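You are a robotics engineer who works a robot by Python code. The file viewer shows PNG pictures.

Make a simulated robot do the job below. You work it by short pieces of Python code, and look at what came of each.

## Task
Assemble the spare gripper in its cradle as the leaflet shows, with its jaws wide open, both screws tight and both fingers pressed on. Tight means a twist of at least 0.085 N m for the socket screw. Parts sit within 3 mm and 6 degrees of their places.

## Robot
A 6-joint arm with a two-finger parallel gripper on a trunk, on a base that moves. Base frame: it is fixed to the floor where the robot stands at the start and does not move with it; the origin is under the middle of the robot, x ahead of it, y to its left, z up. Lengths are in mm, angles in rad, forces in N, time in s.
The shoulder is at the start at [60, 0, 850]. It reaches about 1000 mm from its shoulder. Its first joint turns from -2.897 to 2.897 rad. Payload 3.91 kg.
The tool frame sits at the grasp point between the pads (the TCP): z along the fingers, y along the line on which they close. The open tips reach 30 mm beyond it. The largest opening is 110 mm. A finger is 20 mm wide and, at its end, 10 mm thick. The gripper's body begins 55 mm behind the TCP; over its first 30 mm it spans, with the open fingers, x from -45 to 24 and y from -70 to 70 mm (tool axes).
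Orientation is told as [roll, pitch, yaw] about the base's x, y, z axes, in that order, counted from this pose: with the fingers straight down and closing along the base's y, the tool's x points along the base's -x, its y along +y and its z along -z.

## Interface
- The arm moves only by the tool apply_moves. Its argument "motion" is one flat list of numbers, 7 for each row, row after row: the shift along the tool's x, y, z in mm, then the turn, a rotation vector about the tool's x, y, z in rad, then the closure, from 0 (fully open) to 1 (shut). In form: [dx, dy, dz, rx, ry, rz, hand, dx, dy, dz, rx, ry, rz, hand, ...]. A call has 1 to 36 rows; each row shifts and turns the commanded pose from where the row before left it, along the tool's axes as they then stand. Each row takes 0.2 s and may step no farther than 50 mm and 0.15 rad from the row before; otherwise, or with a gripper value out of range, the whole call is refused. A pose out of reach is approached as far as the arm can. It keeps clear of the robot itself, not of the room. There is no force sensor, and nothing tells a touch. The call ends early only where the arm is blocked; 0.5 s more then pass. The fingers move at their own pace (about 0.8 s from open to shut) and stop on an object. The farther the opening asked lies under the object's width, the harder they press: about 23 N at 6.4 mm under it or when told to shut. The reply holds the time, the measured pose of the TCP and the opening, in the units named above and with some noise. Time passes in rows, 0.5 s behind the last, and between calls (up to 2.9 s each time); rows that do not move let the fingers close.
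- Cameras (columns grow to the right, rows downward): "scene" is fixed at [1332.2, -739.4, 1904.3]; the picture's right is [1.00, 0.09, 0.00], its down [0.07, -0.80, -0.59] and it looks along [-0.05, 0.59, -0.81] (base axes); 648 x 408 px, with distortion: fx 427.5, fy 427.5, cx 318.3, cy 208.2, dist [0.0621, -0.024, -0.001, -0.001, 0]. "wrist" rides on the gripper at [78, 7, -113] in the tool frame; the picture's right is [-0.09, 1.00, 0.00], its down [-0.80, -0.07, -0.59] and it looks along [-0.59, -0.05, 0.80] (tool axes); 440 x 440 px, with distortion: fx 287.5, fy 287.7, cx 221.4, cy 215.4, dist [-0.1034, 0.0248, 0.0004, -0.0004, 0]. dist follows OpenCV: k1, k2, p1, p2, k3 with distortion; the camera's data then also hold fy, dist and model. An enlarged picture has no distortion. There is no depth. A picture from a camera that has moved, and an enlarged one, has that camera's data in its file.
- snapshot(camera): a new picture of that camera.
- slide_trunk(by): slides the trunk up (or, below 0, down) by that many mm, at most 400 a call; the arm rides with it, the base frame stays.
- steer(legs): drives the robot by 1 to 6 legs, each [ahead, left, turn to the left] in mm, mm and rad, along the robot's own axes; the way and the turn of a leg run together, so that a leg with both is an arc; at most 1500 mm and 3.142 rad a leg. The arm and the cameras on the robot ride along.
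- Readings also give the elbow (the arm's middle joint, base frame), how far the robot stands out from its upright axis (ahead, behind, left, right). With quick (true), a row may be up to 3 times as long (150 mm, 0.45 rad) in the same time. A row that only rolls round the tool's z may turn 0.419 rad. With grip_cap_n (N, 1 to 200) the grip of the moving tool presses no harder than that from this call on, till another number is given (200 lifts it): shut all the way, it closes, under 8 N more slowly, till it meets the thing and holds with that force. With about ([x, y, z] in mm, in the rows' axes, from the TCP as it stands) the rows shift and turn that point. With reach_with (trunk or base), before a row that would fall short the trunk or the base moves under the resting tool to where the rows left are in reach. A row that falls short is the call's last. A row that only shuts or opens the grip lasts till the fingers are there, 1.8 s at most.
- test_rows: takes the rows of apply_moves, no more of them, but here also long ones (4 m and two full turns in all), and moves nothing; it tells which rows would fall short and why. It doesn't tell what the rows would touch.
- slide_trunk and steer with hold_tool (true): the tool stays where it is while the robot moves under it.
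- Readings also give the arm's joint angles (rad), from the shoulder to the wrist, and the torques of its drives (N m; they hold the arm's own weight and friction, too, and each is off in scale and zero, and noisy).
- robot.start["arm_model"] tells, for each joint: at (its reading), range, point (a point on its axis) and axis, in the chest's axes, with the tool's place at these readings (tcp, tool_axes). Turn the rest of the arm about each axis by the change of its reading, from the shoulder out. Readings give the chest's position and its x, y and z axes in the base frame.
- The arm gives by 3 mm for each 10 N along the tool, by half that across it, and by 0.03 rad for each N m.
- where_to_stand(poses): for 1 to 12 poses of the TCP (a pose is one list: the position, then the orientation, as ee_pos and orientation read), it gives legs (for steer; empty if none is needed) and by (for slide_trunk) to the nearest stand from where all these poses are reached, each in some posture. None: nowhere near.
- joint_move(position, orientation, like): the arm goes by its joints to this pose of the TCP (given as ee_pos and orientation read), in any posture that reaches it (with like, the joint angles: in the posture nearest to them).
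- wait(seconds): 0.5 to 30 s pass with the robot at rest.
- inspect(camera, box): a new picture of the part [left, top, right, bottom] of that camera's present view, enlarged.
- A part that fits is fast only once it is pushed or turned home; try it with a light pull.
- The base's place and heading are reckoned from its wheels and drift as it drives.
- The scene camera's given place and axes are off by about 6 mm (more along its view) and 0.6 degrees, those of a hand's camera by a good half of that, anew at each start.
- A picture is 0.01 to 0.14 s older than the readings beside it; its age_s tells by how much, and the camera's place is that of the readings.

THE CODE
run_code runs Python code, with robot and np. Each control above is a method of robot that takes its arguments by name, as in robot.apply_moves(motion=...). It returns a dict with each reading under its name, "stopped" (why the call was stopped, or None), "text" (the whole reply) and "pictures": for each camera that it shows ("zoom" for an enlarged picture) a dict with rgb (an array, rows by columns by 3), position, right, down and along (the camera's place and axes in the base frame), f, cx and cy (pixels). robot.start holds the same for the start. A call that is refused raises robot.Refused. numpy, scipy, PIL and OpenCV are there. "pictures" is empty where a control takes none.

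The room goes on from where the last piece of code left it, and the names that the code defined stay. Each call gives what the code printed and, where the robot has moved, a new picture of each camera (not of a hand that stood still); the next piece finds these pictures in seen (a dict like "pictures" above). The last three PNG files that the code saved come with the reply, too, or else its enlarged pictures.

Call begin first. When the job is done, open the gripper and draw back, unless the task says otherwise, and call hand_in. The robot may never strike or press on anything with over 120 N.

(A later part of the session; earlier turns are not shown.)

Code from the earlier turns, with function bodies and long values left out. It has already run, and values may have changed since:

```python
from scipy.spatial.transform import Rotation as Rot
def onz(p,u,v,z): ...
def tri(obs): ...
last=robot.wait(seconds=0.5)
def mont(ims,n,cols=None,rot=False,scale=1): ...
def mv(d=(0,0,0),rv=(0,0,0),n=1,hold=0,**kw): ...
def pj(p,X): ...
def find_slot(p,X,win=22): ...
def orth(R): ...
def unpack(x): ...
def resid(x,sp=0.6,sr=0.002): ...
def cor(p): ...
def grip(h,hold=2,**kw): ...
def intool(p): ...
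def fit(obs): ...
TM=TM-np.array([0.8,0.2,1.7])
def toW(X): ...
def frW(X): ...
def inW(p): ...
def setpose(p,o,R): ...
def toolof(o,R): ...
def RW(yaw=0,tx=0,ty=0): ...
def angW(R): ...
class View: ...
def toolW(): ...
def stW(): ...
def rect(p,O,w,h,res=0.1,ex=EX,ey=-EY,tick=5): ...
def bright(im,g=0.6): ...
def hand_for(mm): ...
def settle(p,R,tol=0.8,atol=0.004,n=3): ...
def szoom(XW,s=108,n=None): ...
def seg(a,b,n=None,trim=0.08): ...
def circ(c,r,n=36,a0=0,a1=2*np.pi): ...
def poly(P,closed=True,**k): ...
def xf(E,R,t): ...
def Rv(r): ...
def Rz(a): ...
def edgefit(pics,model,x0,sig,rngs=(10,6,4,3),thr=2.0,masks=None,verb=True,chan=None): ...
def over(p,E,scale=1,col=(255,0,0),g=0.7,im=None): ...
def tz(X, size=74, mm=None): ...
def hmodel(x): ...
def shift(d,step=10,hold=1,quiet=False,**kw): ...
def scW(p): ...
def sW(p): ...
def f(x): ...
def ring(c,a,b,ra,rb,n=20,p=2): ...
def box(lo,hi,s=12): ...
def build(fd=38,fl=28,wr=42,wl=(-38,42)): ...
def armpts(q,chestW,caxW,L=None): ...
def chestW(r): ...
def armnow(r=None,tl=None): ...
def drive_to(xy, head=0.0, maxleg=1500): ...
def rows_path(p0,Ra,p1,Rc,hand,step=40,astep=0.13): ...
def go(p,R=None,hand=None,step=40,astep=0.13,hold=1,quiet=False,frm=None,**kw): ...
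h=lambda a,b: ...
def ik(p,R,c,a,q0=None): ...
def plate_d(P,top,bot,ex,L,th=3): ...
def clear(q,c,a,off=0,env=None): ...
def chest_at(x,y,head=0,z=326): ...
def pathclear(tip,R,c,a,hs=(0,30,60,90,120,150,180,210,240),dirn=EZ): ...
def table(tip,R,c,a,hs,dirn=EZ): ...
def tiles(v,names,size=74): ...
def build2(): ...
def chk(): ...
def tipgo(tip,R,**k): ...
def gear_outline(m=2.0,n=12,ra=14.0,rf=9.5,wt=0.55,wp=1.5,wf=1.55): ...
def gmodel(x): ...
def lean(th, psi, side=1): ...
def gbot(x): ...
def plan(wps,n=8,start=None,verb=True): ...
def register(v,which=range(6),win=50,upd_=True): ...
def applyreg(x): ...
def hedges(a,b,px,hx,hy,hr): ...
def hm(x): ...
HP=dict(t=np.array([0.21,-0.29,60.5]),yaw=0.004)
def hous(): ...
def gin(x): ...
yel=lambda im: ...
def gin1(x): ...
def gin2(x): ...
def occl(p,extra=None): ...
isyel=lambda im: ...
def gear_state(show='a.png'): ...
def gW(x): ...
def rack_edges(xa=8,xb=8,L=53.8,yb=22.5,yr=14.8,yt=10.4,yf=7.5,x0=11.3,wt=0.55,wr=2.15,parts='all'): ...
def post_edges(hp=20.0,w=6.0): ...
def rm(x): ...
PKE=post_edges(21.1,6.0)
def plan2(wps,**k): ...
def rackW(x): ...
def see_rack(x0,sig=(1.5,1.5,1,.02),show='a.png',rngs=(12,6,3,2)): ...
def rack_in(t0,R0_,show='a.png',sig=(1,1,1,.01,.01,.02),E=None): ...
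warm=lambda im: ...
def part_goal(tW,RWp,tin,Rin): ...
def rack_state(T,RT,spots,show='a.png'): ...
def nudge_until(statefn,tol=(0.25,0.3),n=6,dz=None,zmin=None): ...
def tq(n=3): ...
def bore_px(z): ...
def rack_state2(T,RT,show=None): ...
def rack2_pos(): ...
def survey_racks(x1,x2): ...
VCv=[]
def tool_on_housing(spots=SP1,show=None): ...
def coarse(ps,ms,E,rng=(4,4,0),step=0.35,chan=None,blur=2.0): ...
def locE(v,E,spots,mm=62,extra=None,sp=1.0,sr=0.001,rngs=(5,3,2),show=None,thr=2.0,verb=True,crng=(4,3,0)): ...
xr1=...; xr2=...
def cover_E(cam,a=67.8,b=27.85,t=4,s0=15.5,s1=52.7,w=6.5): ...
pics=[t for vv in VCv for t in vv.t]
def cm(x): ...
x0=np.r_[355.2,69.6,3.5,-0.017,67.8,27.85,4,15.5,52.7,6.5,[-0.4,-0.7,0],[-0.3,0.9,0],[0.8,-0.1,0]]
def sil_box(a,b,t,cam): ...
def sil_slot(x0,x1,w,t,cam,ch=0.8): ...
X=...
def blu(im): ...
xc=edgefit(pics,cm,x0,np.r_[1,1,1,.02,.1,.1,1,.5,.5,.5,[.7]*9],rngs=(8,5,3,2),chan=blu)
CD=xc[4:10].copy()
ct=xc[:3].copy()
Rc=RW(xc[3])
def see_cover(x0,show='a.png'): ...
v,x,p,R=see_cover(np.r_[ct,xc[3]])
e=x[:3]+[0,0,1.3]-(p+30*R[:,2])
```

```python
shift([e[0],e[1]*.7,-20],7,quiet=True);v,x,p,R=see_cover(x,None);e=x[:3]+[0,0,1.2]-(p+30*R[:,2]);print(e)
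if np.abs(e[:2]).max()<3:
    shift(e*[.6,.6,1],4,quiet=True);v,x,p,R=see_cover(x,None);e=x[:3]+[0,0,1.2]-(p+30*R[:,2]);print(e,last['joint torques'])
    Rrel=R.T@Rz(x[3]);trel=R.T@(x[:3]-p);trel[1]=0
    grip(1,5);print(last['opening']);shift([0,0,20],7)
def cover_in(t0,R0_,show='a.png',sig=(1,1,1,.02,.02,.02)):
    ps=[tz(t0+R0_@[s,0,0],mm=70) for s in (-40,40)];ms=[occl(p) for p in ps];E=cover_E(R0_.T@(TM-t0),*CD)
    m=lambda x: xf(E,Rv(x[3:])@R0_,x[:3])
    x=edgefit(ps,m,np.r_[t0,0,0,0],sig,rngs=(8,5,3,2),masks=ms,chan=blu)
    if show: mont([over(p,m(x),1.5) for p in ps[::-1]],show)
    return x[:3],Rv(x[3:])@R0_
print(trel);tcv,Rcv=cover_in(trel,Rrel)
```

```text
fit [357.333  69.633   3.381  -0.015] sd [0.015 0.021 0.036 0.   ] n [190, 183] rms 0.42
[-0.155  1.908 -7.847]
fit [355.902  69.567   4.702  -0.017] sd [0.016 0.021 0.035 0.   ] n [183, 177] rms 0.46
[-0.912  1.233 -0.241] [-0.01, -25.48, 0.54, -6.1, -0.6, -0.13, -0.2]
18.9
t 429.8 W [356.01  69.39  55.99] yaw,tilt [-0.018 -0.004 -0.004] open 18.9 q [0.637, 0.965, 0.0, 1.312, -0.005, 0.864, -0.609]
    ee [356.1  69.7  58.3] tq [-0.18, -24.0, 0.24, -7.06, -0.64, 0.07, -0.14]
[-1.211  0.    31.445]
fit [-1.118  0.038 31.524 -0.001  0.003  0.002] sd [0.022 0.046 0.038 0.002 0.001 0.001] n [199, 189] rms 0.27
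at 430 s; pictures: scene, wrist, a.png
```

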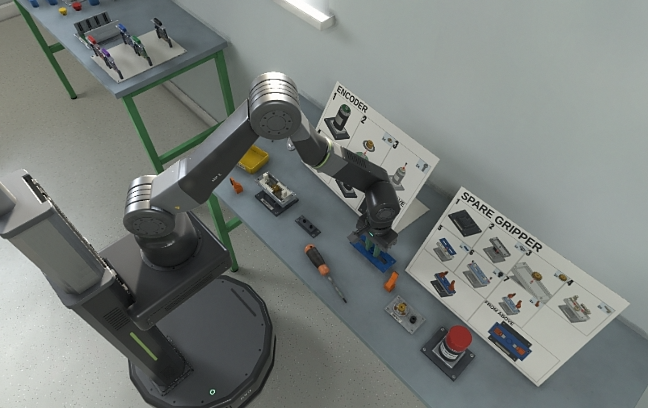

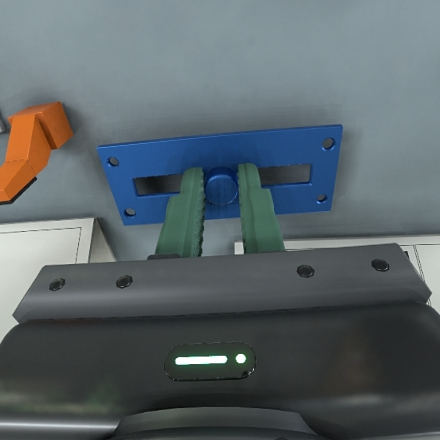

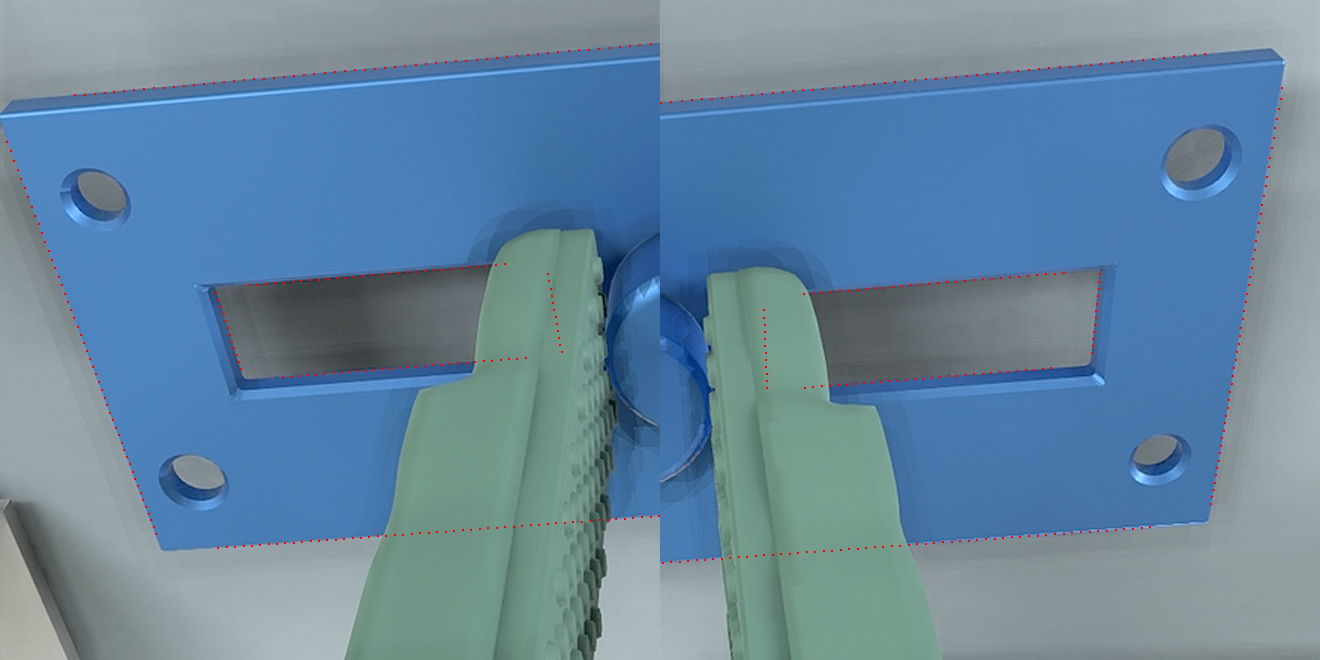

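```python
TC=np.array([0.21,-0.25,64.5]);RTC=Rz(0.003)
p,R=part_goal(TC+[0,0,28],RTC,tcv,Rcv);print(p,angW(R))
shift([0,-20,100],25,quiet=True);go(p+[0,0,35],R,step=35);go(p+[0,0,5],R,step=8)
isblue=lambda im:(im[...,2]-im[...,0])>0.25*(im[...,2]+im[...,0])
def cover_state(show=None):
    v=View().loc([0,1,4,5],sp=1.5);p,R=v.tool();t=p+R@tcv;Rr=R@Rcv
    e=t-TC;a=Rot.from_matrix(Rr@RTC.T).as_rotvec();print('cover',e.round(2),'rot',a.round(4))
    if show:
        ps=[v.zoom([s,-10,66],mm=62) for s in (45,-45)]
        E=np.vstack([hous(),rackW(xr1)[-len(PKE):],rackW(xr2)[-len(PKE):]]);mont([over(z,E,1.5) for z in ps],show)
    return v,e,e,a
v,e,em,a=cover_state('a.png')
```

```text
[  0.258  -1.536 124.018] [0.001 0.005 0.   ]
t 434.7 W [  1.79  -0.23 159.68] yaw,tilt [0.004 0.011 0.001] open 18.9 q [-0.082, 0.424, 0.0, 1.96, 0.0, 0.745, 0.08]
t 436.2 W [ -1.79  -3.25 129.18] yaw,tilt [0.004 0.004 0.006] open 18.9 q [-0.089, 0.499, 0.0, 1.986, 0.01, 0.649, 0.08]
loc [0, 1, 4] shift [ 0.405  0.054 -0.917] [-0.095  0.226  1.694] rms 0.06
cover [-1.99 -1.7  32.23] rot [-0.001  0.005  0.004]
at 436 s; pictures: scene, wrist, a.png
```

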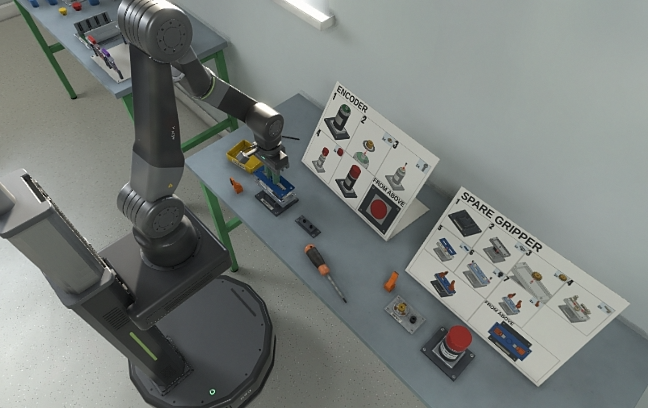

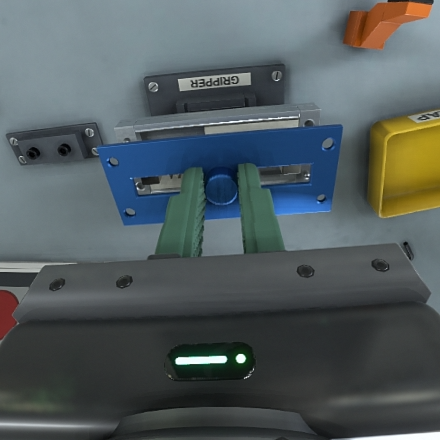

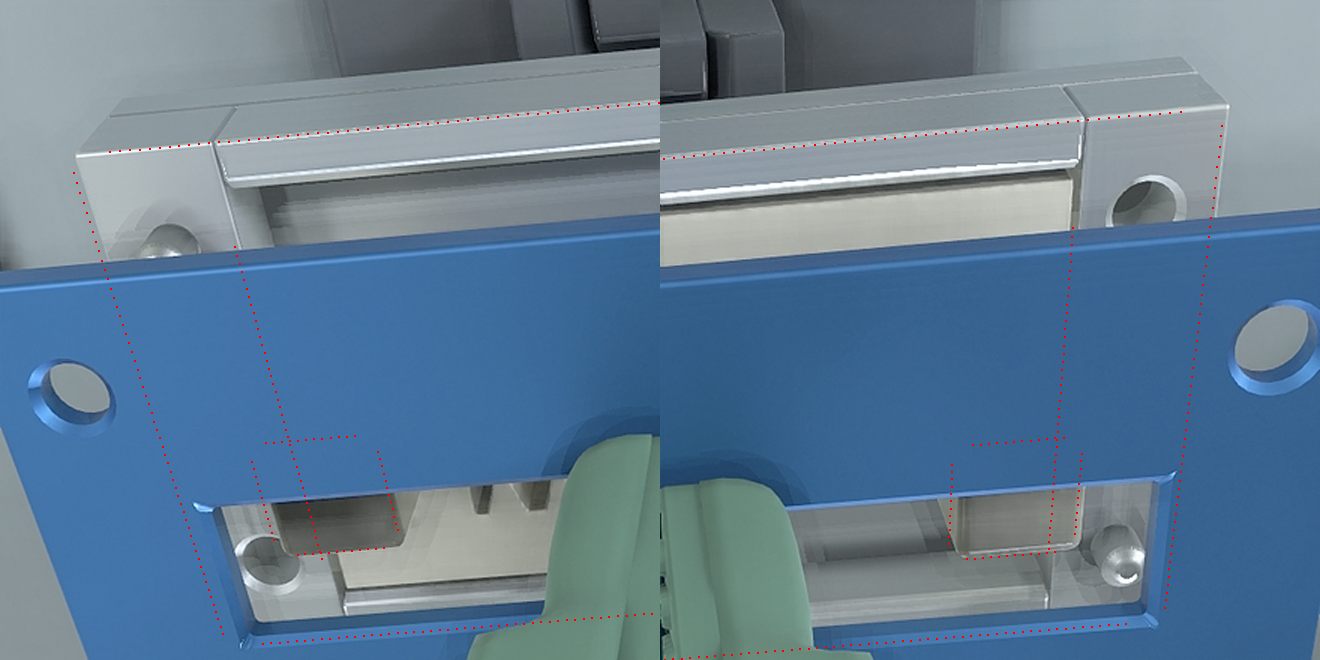

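```python
def housF():
    a,b,px=67.85,27.87,54.55
    E=np.vstack([seg([-a,-b,0],[a,-b,0],60,0.03)]+[seg([s*a,-b,0],[s*a,b,0],110,0.02) for s in (1,-1)]+[seg([s*a,-b,0],[s*a,-b,-15],30,0.1) for s in (1,-1)]+[seg([-a,-b,-15.5],[a,-b,-15.5],40,0.03)])
    return xf(E,Rz(HP['yaw']),HP['t'])
def cover_state(show=None):
    v=View().loc([0,1,4],sp=1.5,verb=False)
    locE(v,housF(),[[50,-20,58],[-50,-20,58]],mm=50,extra=isblue,sp=0.5,crng=(1,0,0),rngs=(4,3,2),show=show)
    p,R=v.tool();t=p+R@tcv;Rr=R@Rcv
    e=t-TC;a=Rot.from_matrix(Rr@RTC.T).as_rotvec();print('cover',e.round(2),'rot',a.round(4))
    return v,e,e,a
v,e,em,a=cover_state('a.png')
mv(toolW()[1].T@[-e[0]*.9,-e[1]*.7,-7],toolW()[1].T@[0,0,-a[2]*0.6],n=2,hold=1)
v,e,em,a=nudge_until(cover_state,tol=(0.25,0.3),zmin=22,n=7)
```

```text
locE coarse [ 0.65 -0.   -0.  ] shift [0.65 0.14 0.14] [-0.3  0.4 -0.7] rms 0.58 n 133 sd [0.2  0.17 0.08]
cover [-1.35 -1.62 32.34] rot [-0.002  0.006  0.004]
locE coarse [ 0.65 -0.   -0.  ] shift [ 0.55  0.01 -0.13] [ 0.4 -0.4  0.6] rms 0.51 n 125 sd [0.2  0.17 0.08]
cover [-0.08 -1.04 25.75] rot [-0.006 -0.    -0.003]
locE coarse [ 0.65 -0.   -0.  ] shift [ 0.55  0.03 -0.12] [ 0.4 -0.3  0.3] rms 0.54 n 126 sd [0.19 0.17 0.08]
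cover [-0.04 -0.21 24.05] rot [-0.005 -0.    -0.003]
at 438 s; pictures: scene, wrist, a.png
```

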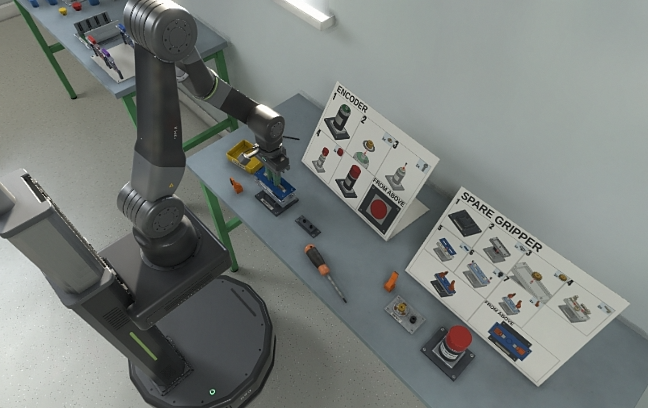

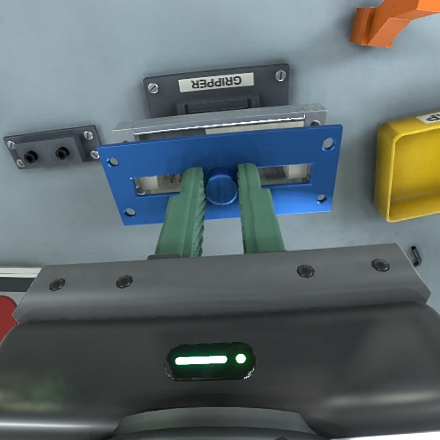

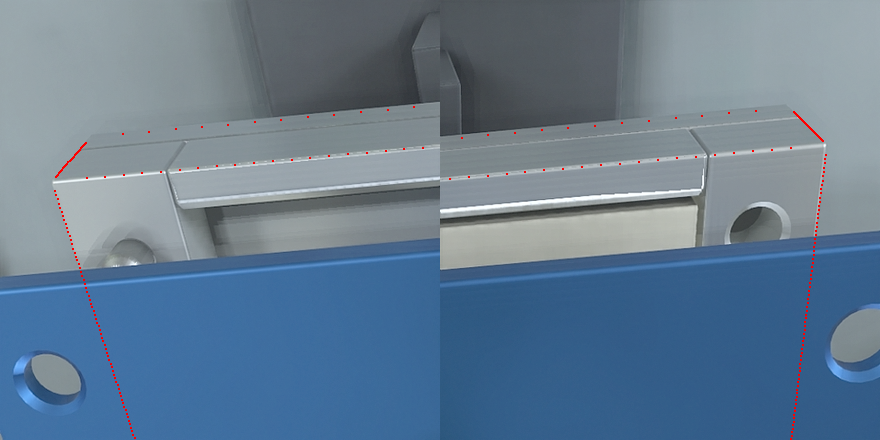

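```python
tq0=tq();print(tq0)
for i in range(5):
    shift([-0.3*e[0],-0.3*e[1],-2],2,quiet=True);t_=tq(2);print((t_-tq0).round(2))
    v,e,em,a=cover_state()
    if t_[1]-tq0[1]>1.0: break
ps=[v.zoom([s,-10,72],mm=62) for s in (45,-45)];mont([bright(z,0.75) for z in ps],'a.png',scale=1.5)
```

```text
[ -0.21  -14.24    0.107  -4.61   -0.51   -0.01   -0.173]
[-0.36  0.12  0.33 -0.22  0.02  0.06  0.01]
locE coarse [ 0.65 -0.   -0.  ] shift [ 0.56 -0.04 -0.05] [ 0.5 -0.1 -0.1] rms 0.61 n 124 sd [0.19 0.16 0.08]
cover [-0.02 -0.17 22.1 ] rot [-0.007 -0.    -0.003]
[-0.05 -0.07 -0.04 -0.07  0.01  0.07  0.01]
locE coarse [ 0.3 -0.  -0. ] shift [0.37 0.05 0.4 ] [ 0.4  0.5 -2.3] rms 0.55 n 143 sd [0.19 0.16 0.07]
cover [-0.08 -0.09 20.56] rot [-0.007  0.    -0.006]
[ 0.01 -0.14  0.39 -0.17 -0.01  0.03  0.04]
locE coarse [ 0.3 -0.  -0. ] shift [0.38 0.06 0.39] [ 0.4  0.4 -2. ] rms 0.53 n 144 sd [0.19 0.16 0.08]
cover [ 0.69 -0.46 18.61] rot [-0.007  0.001 -0.006]
[-0.04 -0.11  0.17  0.03 -0.01 -0.01  0.01]
locE coarse [ 0.65 -0.   -0.  ] shift [ 0.6  -0.09 -0.12] [ 0.4 -0.2  0.3] rms 0.55 n 123 sd [0.19 0.16 0.08]
cover [ 0.34  0.24 15.97] rot [-0.008 -0.001 -0.003]
[ 0.03 -0.4   0.22  0.39  0.05  0.02 -0.01]
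locE coarse [ 0.65 -0.   -0.  ] shift [ 0.65 -0.09 -0.06] [ 0.5 -0.3  0.4] rms 0.56 n 125 sd [0.19 0.16 0.08]
cover [-0.38  0.23 14.3 ] rot [-0.007 -0.002 -0.004]
at 445 s; pictures: scene, wrist, a.png
```

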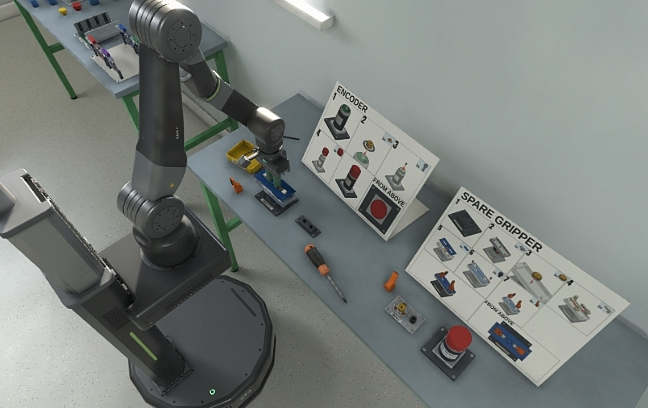

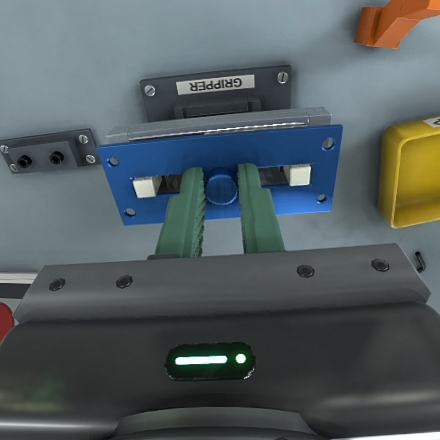

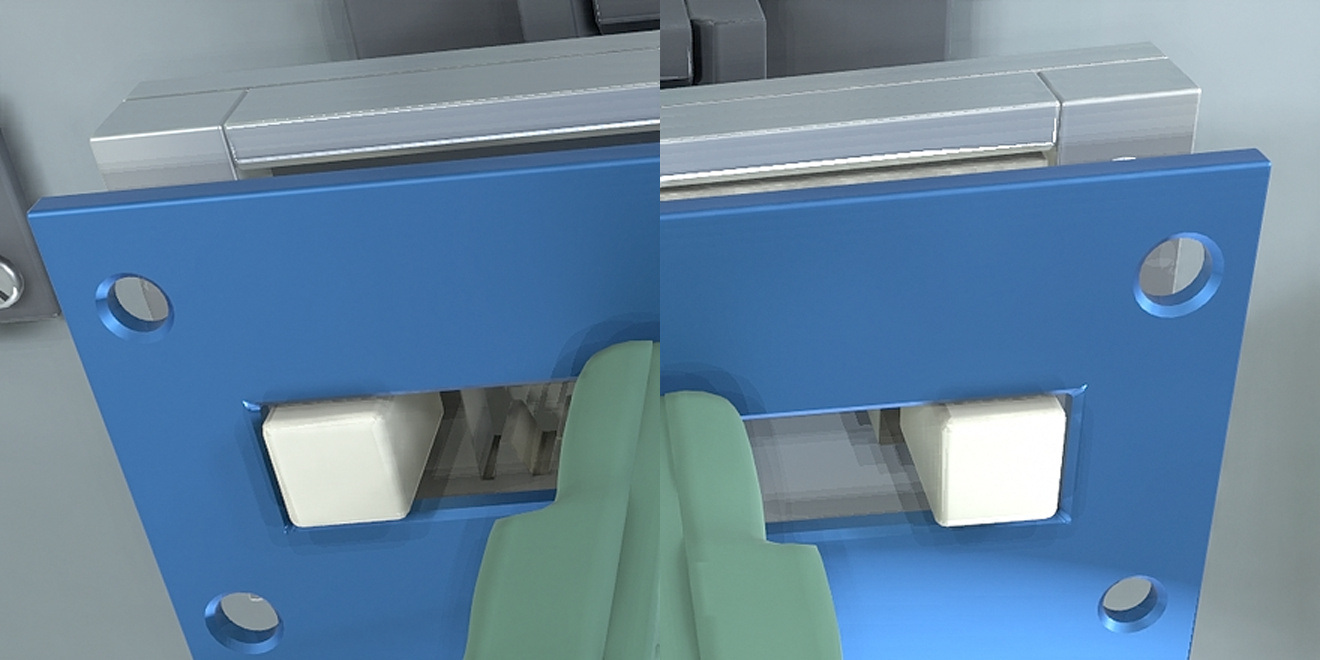

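```python
Rt=toolW()[1];mv(Rt.T@[0.15,-0.1,-4],Rt.T@[0,0,0.002],n=2,hold=1)
v,e,em,a=cover_state()
for i in range(8):
    shift([-0.3*e[0],-0.3*e[1],-2],2,quiet=True);t_=tq(2);print((t_-tq0).round(2))
    v,e,em,a=cover_state()
    if t_[1]-tq0[1]>1.2: break
ps=[v.zoom([s,-5,66],mm=62) for s in (45,-45)];mont([bright(z,0.75) for z in ps],'a.png',scale=1.5)
```

```text
locE coarse [ 0.65 -0.   -0.  ] shift [ 0.67  0.11 -0.31] [ 0.1 -0.4  1.1] rms 0.5 n 110 sd [0.19 0.16 0.08]
cover [ 0.45  0.33 10.1 ] rot [-0.004 -0.    -0.003]
[-0.03 -0.86  0.11  0.25  0.04  0.02  0.  ]
locE coarse [ 0.65 -0.   -0.  ] shift [ 0.66  0.11 -0.35] [-0.1 -0.2  0.4] rms 0.5 n 100 sd [0.19 0.16 0.09]
cover [ 0.5  -0.28  8.24] rot [-0.006 -0.001 -0.003]
[-0.16 -0.51  0.38  0.67  0.04  0.   -0.02]
locE coarse [ 0.65 -0.   -0.  ] shift [ 0.54  0.1  -0.76] [-0.1  0.5 -1.2] rms 0.38 n 95 sd [0.19 0.16 0.09]
cover [-0.28 -0.23  6.14] rot [-0.008  0.    -0.005]
[ 0.14 -0.43  0.3   0.57  0.08  0.   -0.04]
locE coarse [ 0.65 -0.   -0.  ] shift [ 0.56  0.12 -0.7 ] [-0.1  0.5 -1.2] rms 0.38 n 94 sd [0.19 0.16 0.09]
cover [-0.27 -0.03  3.71] rot [-0.007 -0.    -0.005]
[-0.59 -0.46  0.17  0.38  0.26 -0.02 -0.01]
locE coarse [ 0.65 -0.   -0.  ] shift [ 0.67  0.11 -0.73] [-0.2 -0.7  1.9] rms 0.37 n 96 sd [0.19 0.15 0.09]
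cover [-0.53  0.06  2.01] rot [-0.009 -0.004 -0.001]
[-0.02 -0.56 -0.05  0.44 -0.07  0.01  0.08]
locE coarse [ 0.65 -0.   -0.  ] shift [0.63 0.1  0.96] [ 0.3 -0.9  2.3] rms 0.38 n 78 sd [0.19 0.15 0.14]
cover [ 0.14 -0.46  1.37] rot [-0.007 -0.001 -0.001]
[ 0.14  0.58  0.31  0.41  0.04 -0.31 -0.01]
locE coarse [ 0.65 -0.   -0.  ] shift [0.62 0.1  0.97] [ 0.3 -0.8  2.4] rms 0.38 n 77 sd [0.19 0.15 0.15]
cover [-0.35 -0.37  1.03] rot [-0.007 -0.001 -0.002]
[ 0.88  2.56  0.28  1.91  0.17 -0.03 -0.07]
locE coarse [ 0.3 -0.  -0. ] shift [0.56 0.12 1.01] [ 0.2 -1.1  2.4] rms 0.39 n 76 sd [0.19 0.15 0.14]
cover [-0.34 -0.35  1.06] rot [-0.005 -0.001 -0.001]
at 454 s; pictures: scene, wrist, a.png
```

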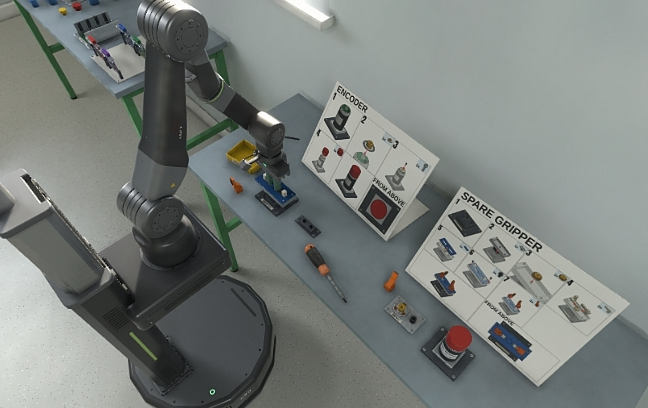

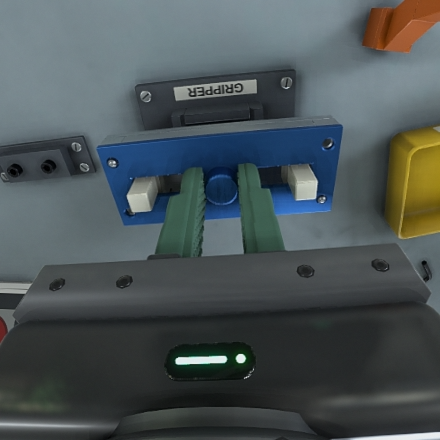

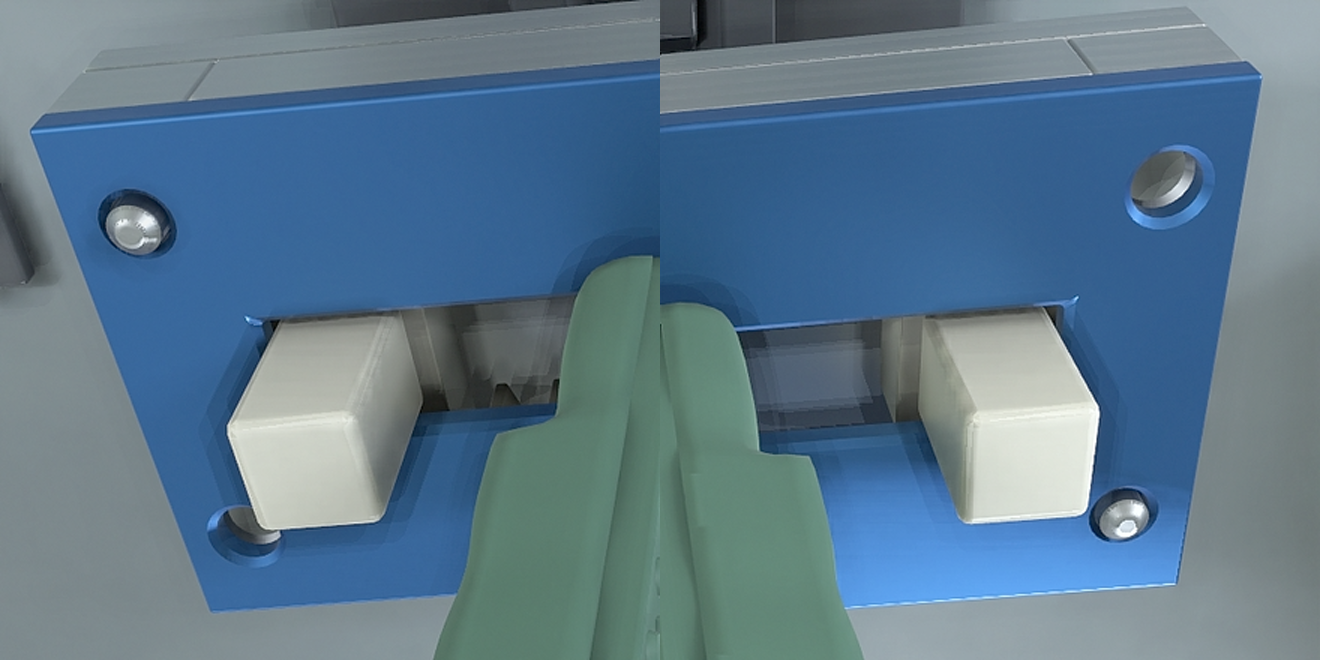

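```python
shift([0,0,2],2,quiet=True);grip(hand_for(30),4);shift([0,0,50],12,quiet=True)
go((0,25,150),RW(0,-0.2),hand=hand_for(105));va=View().loc([0,1,4,5])
ps=[va.zoom([s,0,64.5],mm=66) for s in (-42,42)];ms=[occl(p,warm) for p in ps];E=cover_E(va.o-TC,*CD)[:340];m=lambda x:xf(E,Rz(x[3]),x[:3])
xcv=edgefit(ps,m,np.r_[TC,0.003]+np.r_[coarse(ps,ms,m(np.r_[TC,0.003]),(1,1,0),chan=blu),0],[1,1,1,.01],rngs=(4,3,2),masks=ms,chan=blu)
mont([bright(rect(p,[s,0,xcv[2]],66,66,0.1),0.75) for p,s in zip(ps,(-42,42))],'a.png')
VS=[]
for pos,yaw,t in [((148,10,85),0,(-0.45,0)),((148,0,85),0,(0,0)),((148,0,85),-1.5,(0,0)),((150,0,85),1.5,(0,0))]:
    if not VS: go((148,10,150),RW(yaw,*t))
    go(pos,RW(yaw,*t),hand=hand_for(70));v=View().loc([4,5]);v.z=v.zoom([148,0,20],mm=52);VS.append(v)
mont([bright(v.z,0.45) for v in VS],'b.png',2,scale=1.4)
```

```text
t 459.1 W [ -0.02  23.85 148.47] yaw,tilt [-0.004 -0.196  0.004] open 105.0 q [-0.072, 0.564, 0.0, 1.778, 0.023, 0.995, 0.065]
loc [0, 1, 4, 5] shift [-0.151 -0.523  0.878] [-0.366  0.502  0.768] rms 0.09
fit [-0.585 -0.441 62.848  0.003] sd [0.033 0.016 0.087 0.   ] n [154, 100] rms 0.16
t 461.1 W [145.2    9.59 153.91] yaw,tilt [-0.002 -0.452 -0.005] open 105.0 q [0.246, 0.698, 0.0, 1.602, -0.113, 1.279, -0.183]
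t 462.1 W [150.59   8.69  84.24] yaw,tilt [-0.001 -0.448  0.002] open 69.8 q [0.258, 0.834, 0.0, 1.627, -0.119, 1.121, -0.178]
loc [4, 5] shift [-0.912  0.005 -0.973] [-0.035  0.384  0.284] rms 0.12
t 463.4 W [147.33   0.8   84.44] yaw,tilt [ 0.001 -0.004  0.002] open 69.8 q [0.312, 0.672, 0.0, 1.873, 0.0, 0.599, -0.309]
loc [4, 5] shift [ 0.012  0.183 -0.453] [-0.05  -0.033  0.343] rms 0.08
t 466.2 W [148.75   0.09  84.17] yaw,tilt [-1.504  0.003 -0.003] open 69.8 q [0.314, 0.672, 0.0, 1.878, -0.002, 0.588, 1.194]
loc [4, 5] shift [-1.433  0.325 -0.57 ] [ 0.183  0.689 -0.119] rms 0.03
t 471.4 W [148.38   1.06  83.67] yaw,tilt [ 1.505 -0.     0.003] open 69.8 q [0.316, 0.672, 0.0, 1.876, 0.0, 0.593, -1.815]
no landmarks
at 471 s; pictures: scene, wrist, a.png, b.png
```

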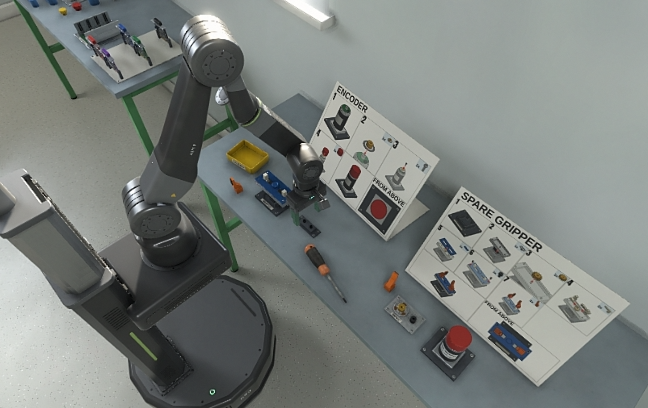

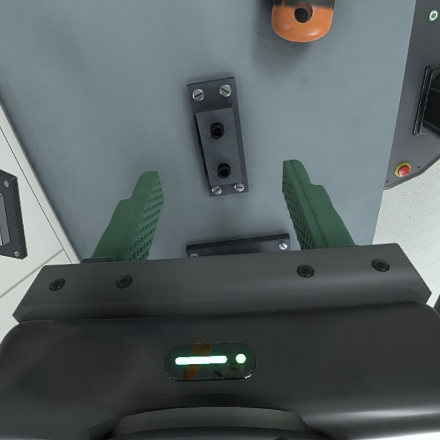

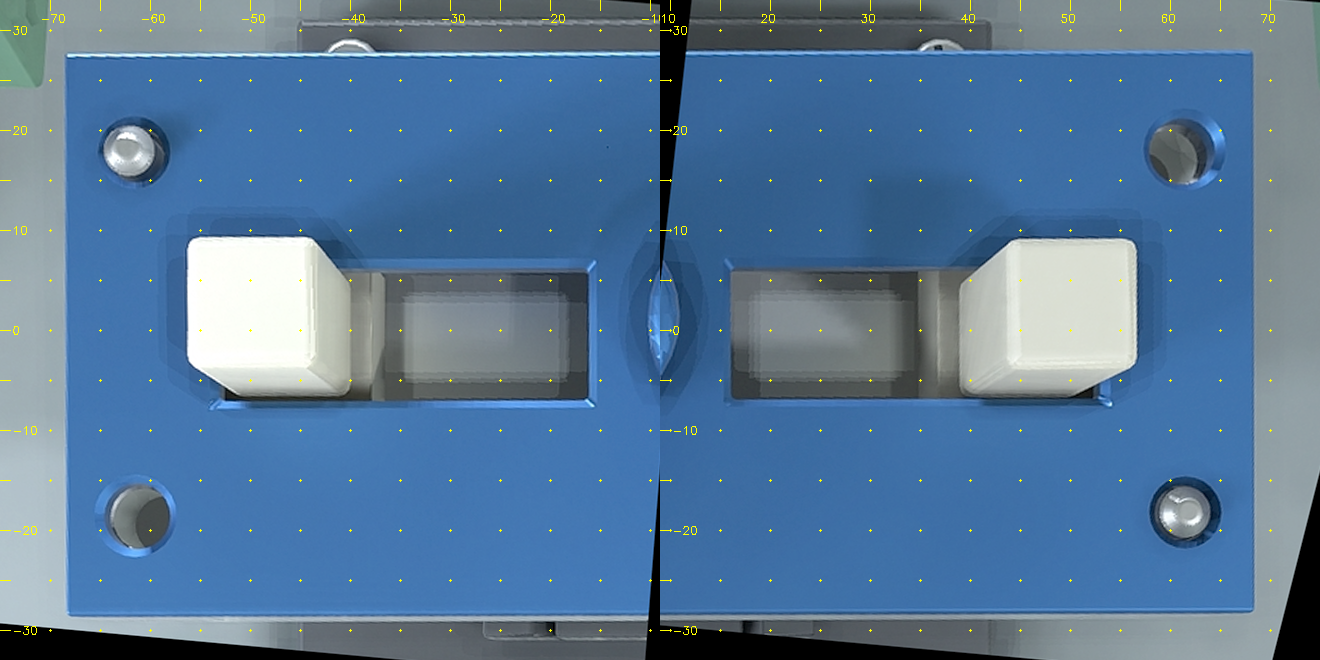

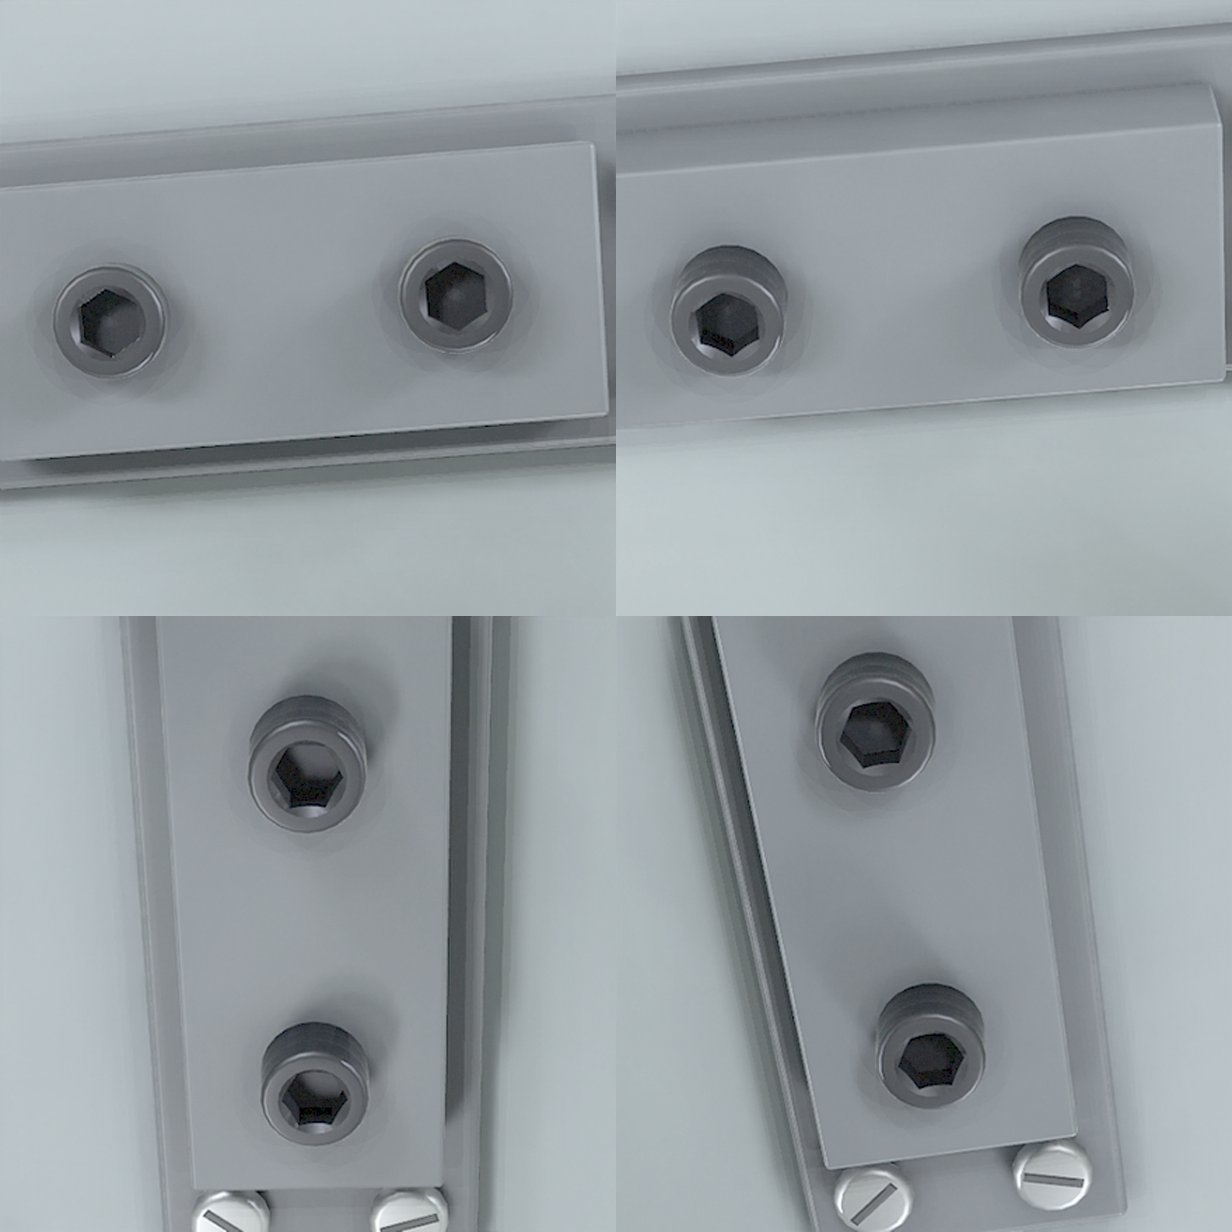

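```python
def head_E(cam,h=6.0,r=5.0,ch=0.35):
    a=np.arctan2(cam[1],cam[0])
    return np.vstack([circ([0,0,-h+ch*0.5],r,20,a-1.25,a+1.35),circ([0,0,-ch],r,20,a+np.pi-1.25,a+np.pi+1.35)])
SC=[]
for o in ([(456,296),(1077-616,292),(307,775-616),(931-616,1062-616)],[(110,321),(726-616,322),(315,1097-616),(875-616,732-616)]):
    X,e=tri([(v.z,a/1.4,b/1.4) for v,(a,b) in list(zip(VS,o))[:3]]);print(X,e);SC.append(X)
pics=[v.z for v in VS]
def sm(x):
    return [np.vstack([xf(head_E(v.o-SC[j],x[5],x[6]),np.eye(3),np.r_[x[2*j:2*j+2],x[4]]+x[7+3*k:10+3*k]) for j in range(2)]) for k,v in enumerate(VS)]
x0=np.r_[SC[0][:2],SC[1][:2],SC[0][2],6,5,np.zeros(12)];x0[16:18]=(onz(pics[3],(875-616)/1.4,(732-616)/1.4,SC[1][2])-SC[1])[:2]
xs_=edgefit(pics,sm,x0,np.r_[[1]*5,.5,.2,[.15,.15,.4]*3,1,1,1],rngs=(6,4,3,2),thr=1)
mont([over(p,E,1,g=0.45) for p,E in zip(pics,sm(xs_))],'a.png',2)
ps=[va.zoom([s,0,64.5],mm=66) for s in (-42,42)] if 0 else ps
E=cover_E(va.o-TC,*CD);m=lambda x:xf(E,Rz(x[3]),x[:3])
xcv=edgefit(ps,m,np.r_[-0.1,-0.4,64.3,0.003],[1,1,1,.01],rngs=(4,3,2),chan=blu)
mont([over(p,m(xcv),1.4) for p in ps[::-1]],'b.png')
```

```text
[135.051  -0.011  18.828] [0.04, 0.08, 0.04]
[165.019  -0.1    19.061] [0.11, 0.05, 0.07]
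fit [135.016  -0.001 165.007  -0.044  19.607   6.2     4.795   0.056  -0.002   0.052  -0.002   0.092  -0.106  -0.052  -0.088   0.205  -0.045   1.346  -0.167] sd [0.094 0.103 0.118 0.103 0.375 0.117 0.021 0.098 0.096 0.304 0.098 0.125 0.276 0.126 0.104 0.27  0.233 0.101 0.343] n [72, 77, 80, 76] rms 0.48
fit [-0.079 -0.489 64.747  0.003] sd [0.015 0.012 0.047 0.   ] n [176, 181] rms 0.38
at 471 s; pictures: a.png, b.png
```

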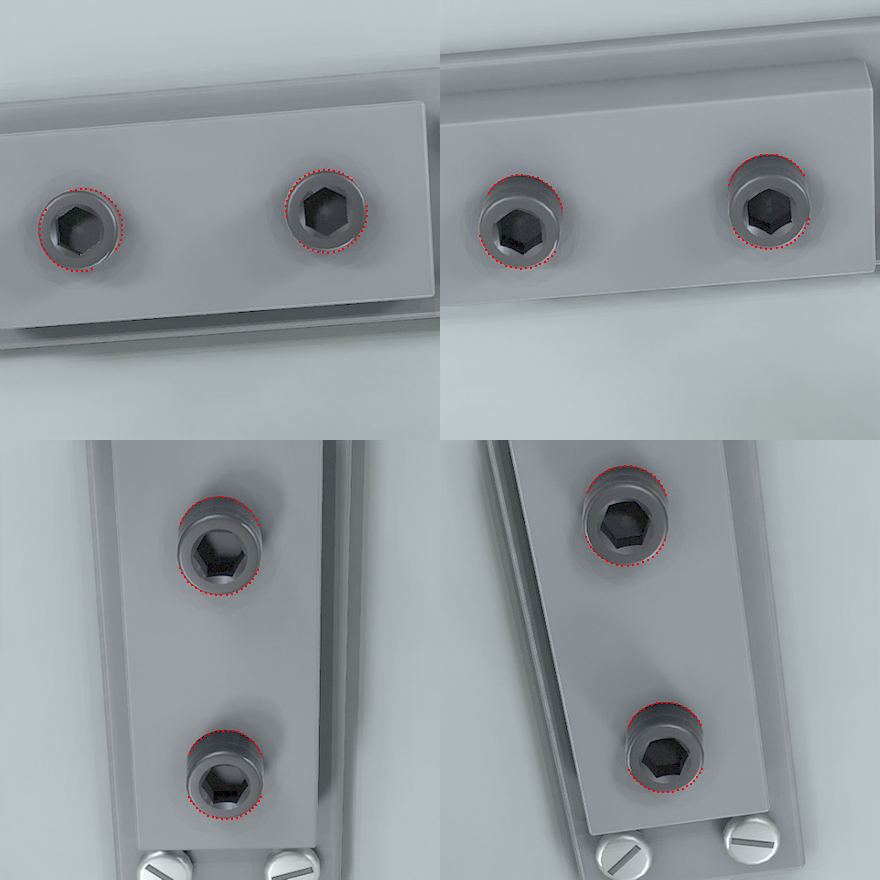

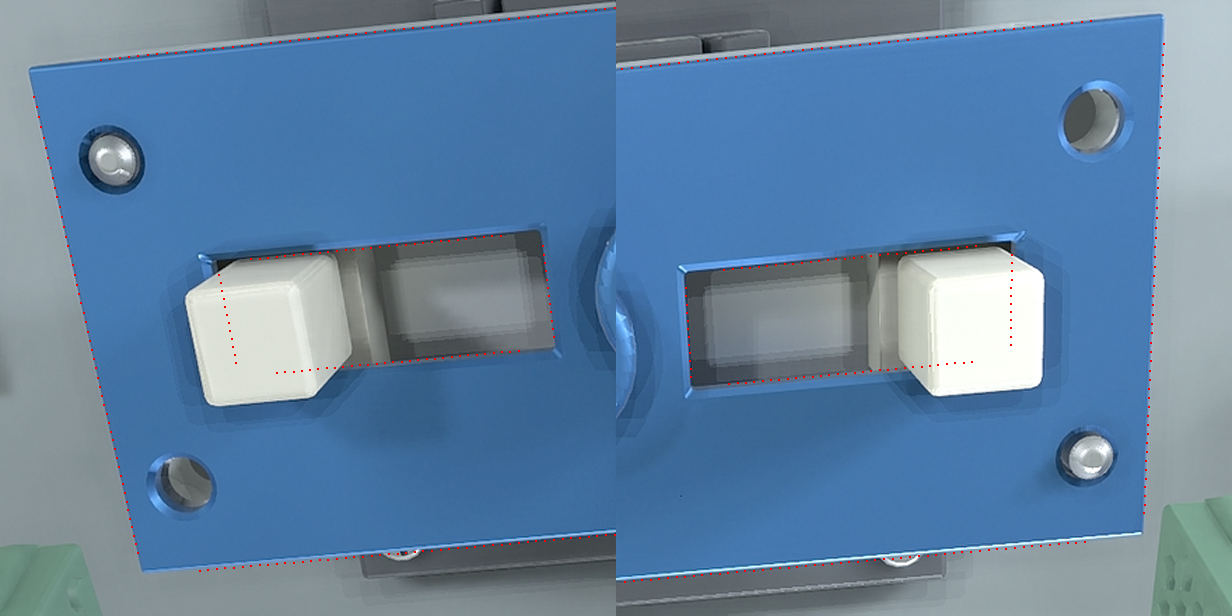

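```python
SC=[np.array([135.0,0,19.6]),np.array([165.0,-0.04,19.6])]
def see_head(c,v=None,show=None,sig=(1,1,0.3),crng=(2.5,2.5,0)):
    v=v or View();z=v.zoom(c);E=head_E(v.o-c,6.2,4.8);ms=[occl(z)]
    d0=coarse([z],ms,xf(E,np.eye(3),c),crng,step=0.2);m=lambda x:xf(E,np.eye(3),x)
    x=edgefit([z],m,c+d0,sig,rngs=(5,3,2),masks=ms,thr=1,verb=False)
    if show: mont([over(z,m(x),2,g=0.5)],show)
    return v,x
def to_screw(c,Rg):
    go(c+[0,0,70],Rg,hand=hand_for(19));go(c+[0,0,42],Rg,step=10)
    for dz in (6,-5.4):
        v=View().loc([4,5],verb=False);v,x=see_head(c,v,'a.png');p,R=v.tool();e=x+[0,0,dz]-(p+30*R[:,2]);print('head',x.round(2),'move',e.round(2))
        shift(e*[.8,.8,1],4,quiet=True)
    v=View().loc([4,5],verb=False);v,x=see_head(c,v,'a.png');p,R=v.tool();print('head-tip',(x-(p+30*R[:,2])).round(2),angW(R),last['joint torques']);return v,x
v,x=to_screw(SC[0],RW(0))
```

```text
t 474.3 W [135.23   0.38  89.92] yaw,tilt [-0.004 -0.001 -0.003] open 18.9 q [0.281, 0.651, 0.0, 1.895, -0.007, 0.597, -0.267]
t 475.3 W [135.58  -0.04  60.22] yaw,tilt [0.004 0.003 0.005] open 18.9 q [0.286, 0.721, 0.0, 1.902, 0.009, 0.517, -0.297]
head [134.86   0.07  19.46] move [ 0.32  1.06 -4.36]
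head [135.31   0.17  19.61] move [  0.27   1.28 -14.74]
head-tip [ 0.07 -1.18  5.73] [0.007 0.006 0.001] [-0.33, -15.32, 0.33, -0.91, -0.1, 0.43, -0.22]
at 477 s; pictures: scene, wrist, a.png
```

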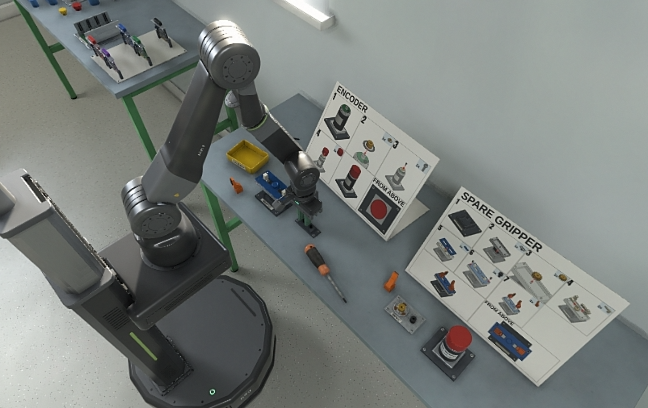

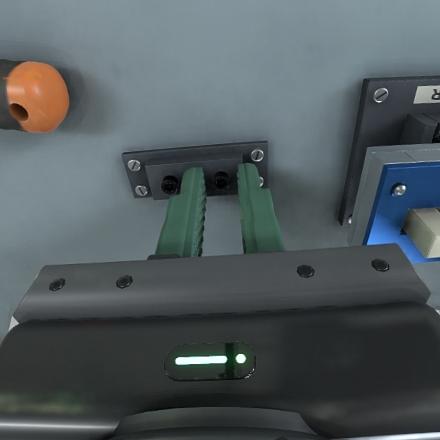

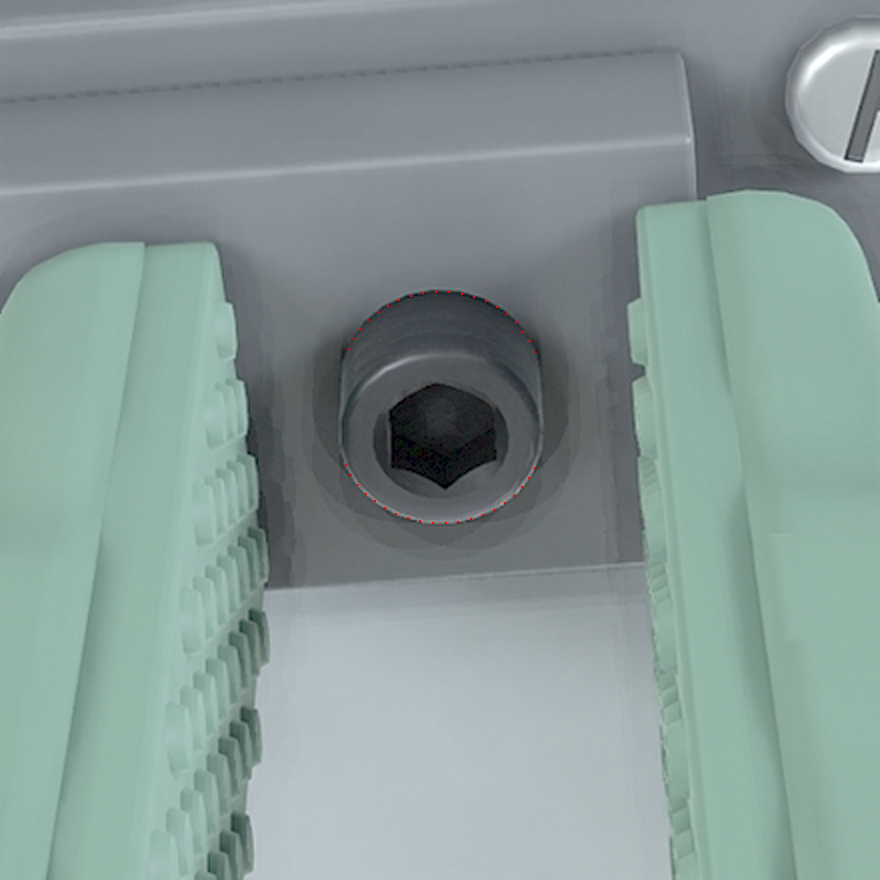

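```python
for i in range(4):
    shift([0,0,1.2],2,quiet=True);t_=tq(2)
    v=View().loc([4,5],verb=False);v,x=see_head(SC[0],v);p,R=v.tool();print(t_.round(2),(x-(p+30*R[:,2])).round(2),(p+30*R[:,2]).round(2),angW(R))
```

```text
[  0.82 -15.8    0.46  -2.64  -0.32   0.16  -0.2 ] [-0.04 -1.17  5.71] [135.     1.09  14.34] [0.007 0.005 0.002]
[ -0.17 -17.66   0.43  -3.09  -0.34   0.02  -0.21] [-0.63 -0.35  5.16] [135.63   0.25  14.93] [0.008 0.005 0.004]
[ -0.29 -17.97   0.2   -3.02  -0.37   0.02  -0.14] [-0.05  0.22  2.84] [135.19  -0.22  17.11] [0.005 0.004 0.003]
[ -0.29 -17.51   0.24  -3.54  -0.39   0.02  -0.18] [ 0.19 -0.39  2.56] [134.85   0.31  17.5 ] [0.006 0.005 0.004]
at 481 s; pictures: scene, wrist, 1616_zoom.png, 1617_zoom.png, 1618_zoom.png
```

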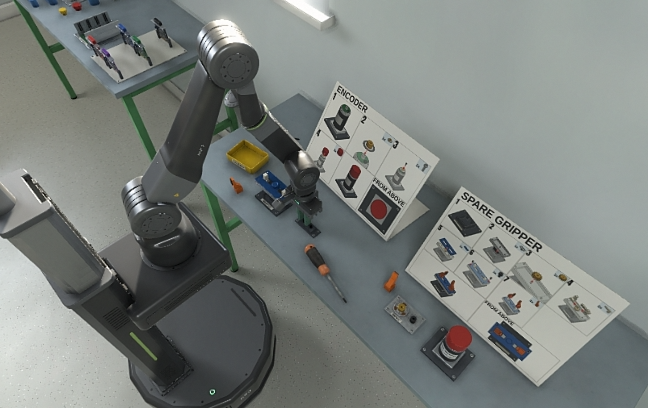

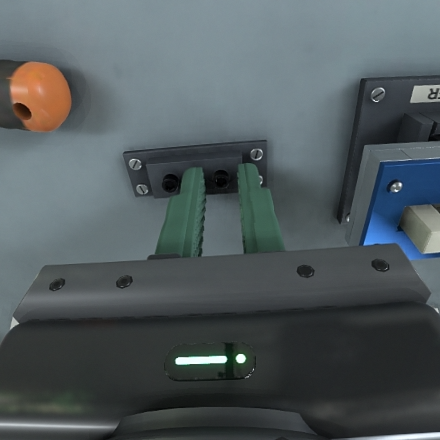

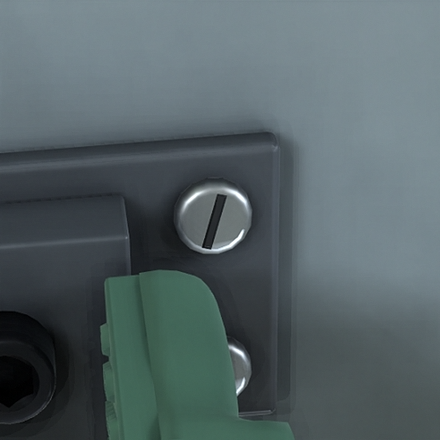

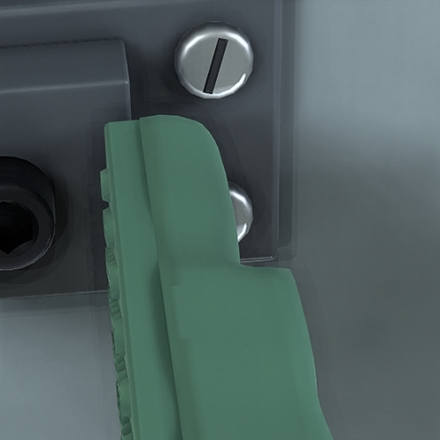

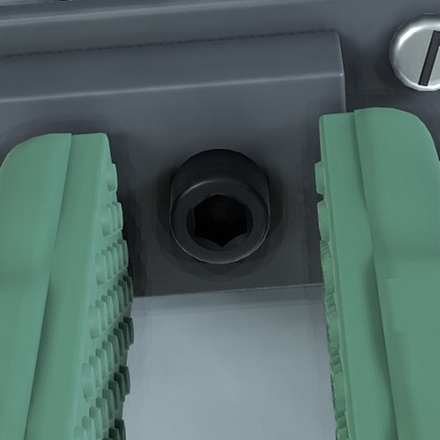

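```python
shift([0.1,-0.2,-2.2],2,quiet=True);v=View().loc([4],verb=False);v,x=see_head(SC[0],v);p,R=v.tool();print((x-(p+30*R[:,2])).round(2),last['joint torques'])
hin=R.T@(x-p);hin[1]=0;Rin=R.T.copy()
grip(1,5);print(last['opening'])
for i in range(3):
    shift([0,0,4],2,quiet=True);print(last['joint torques'])
shift([0,0,30],10)
z=tz(hin+[0,0,6]);mont([over(z,xf(head_E(Rin.T@(TM-hin),6.2,4.8),Rin,hin),2,g=0.45)],'a.png')
zs=szoom(toolW()[0]-[0,0,30],72);mont([bright(zs)],'b.png',scale=1.5)
```

```text
[-0.36 -0.25  4.92] [-0.67, -17.76, 0.18, -3.55, -0.39, 0.05, -0.17]
8.7
[-0.46, -17.6, 0.34, -3.52, -0.38, 0.08, -0.17]
[-0.24, -17.38, 0.33, -3.18, -0.44, 0.1, -0.13]
[-0.14, -17.72, 0.62, -4.04, -0.46, 0.07, -0.21]
t 487.0 W [136.28  -0.14  87.85] yaw,tilt [0.005 0.004 0.003] open 8.7 q [0.29, 0.656, 0.0, 1.89, 0.009, 0.593, -0.298]
    ee [137.4   2.   89. ] tq [0.34, -15.69, 0.29, -4.68, -0.39, 0.05, -0.2]
at 487 s; pictures: scene, wrist, a.png, b.png
```

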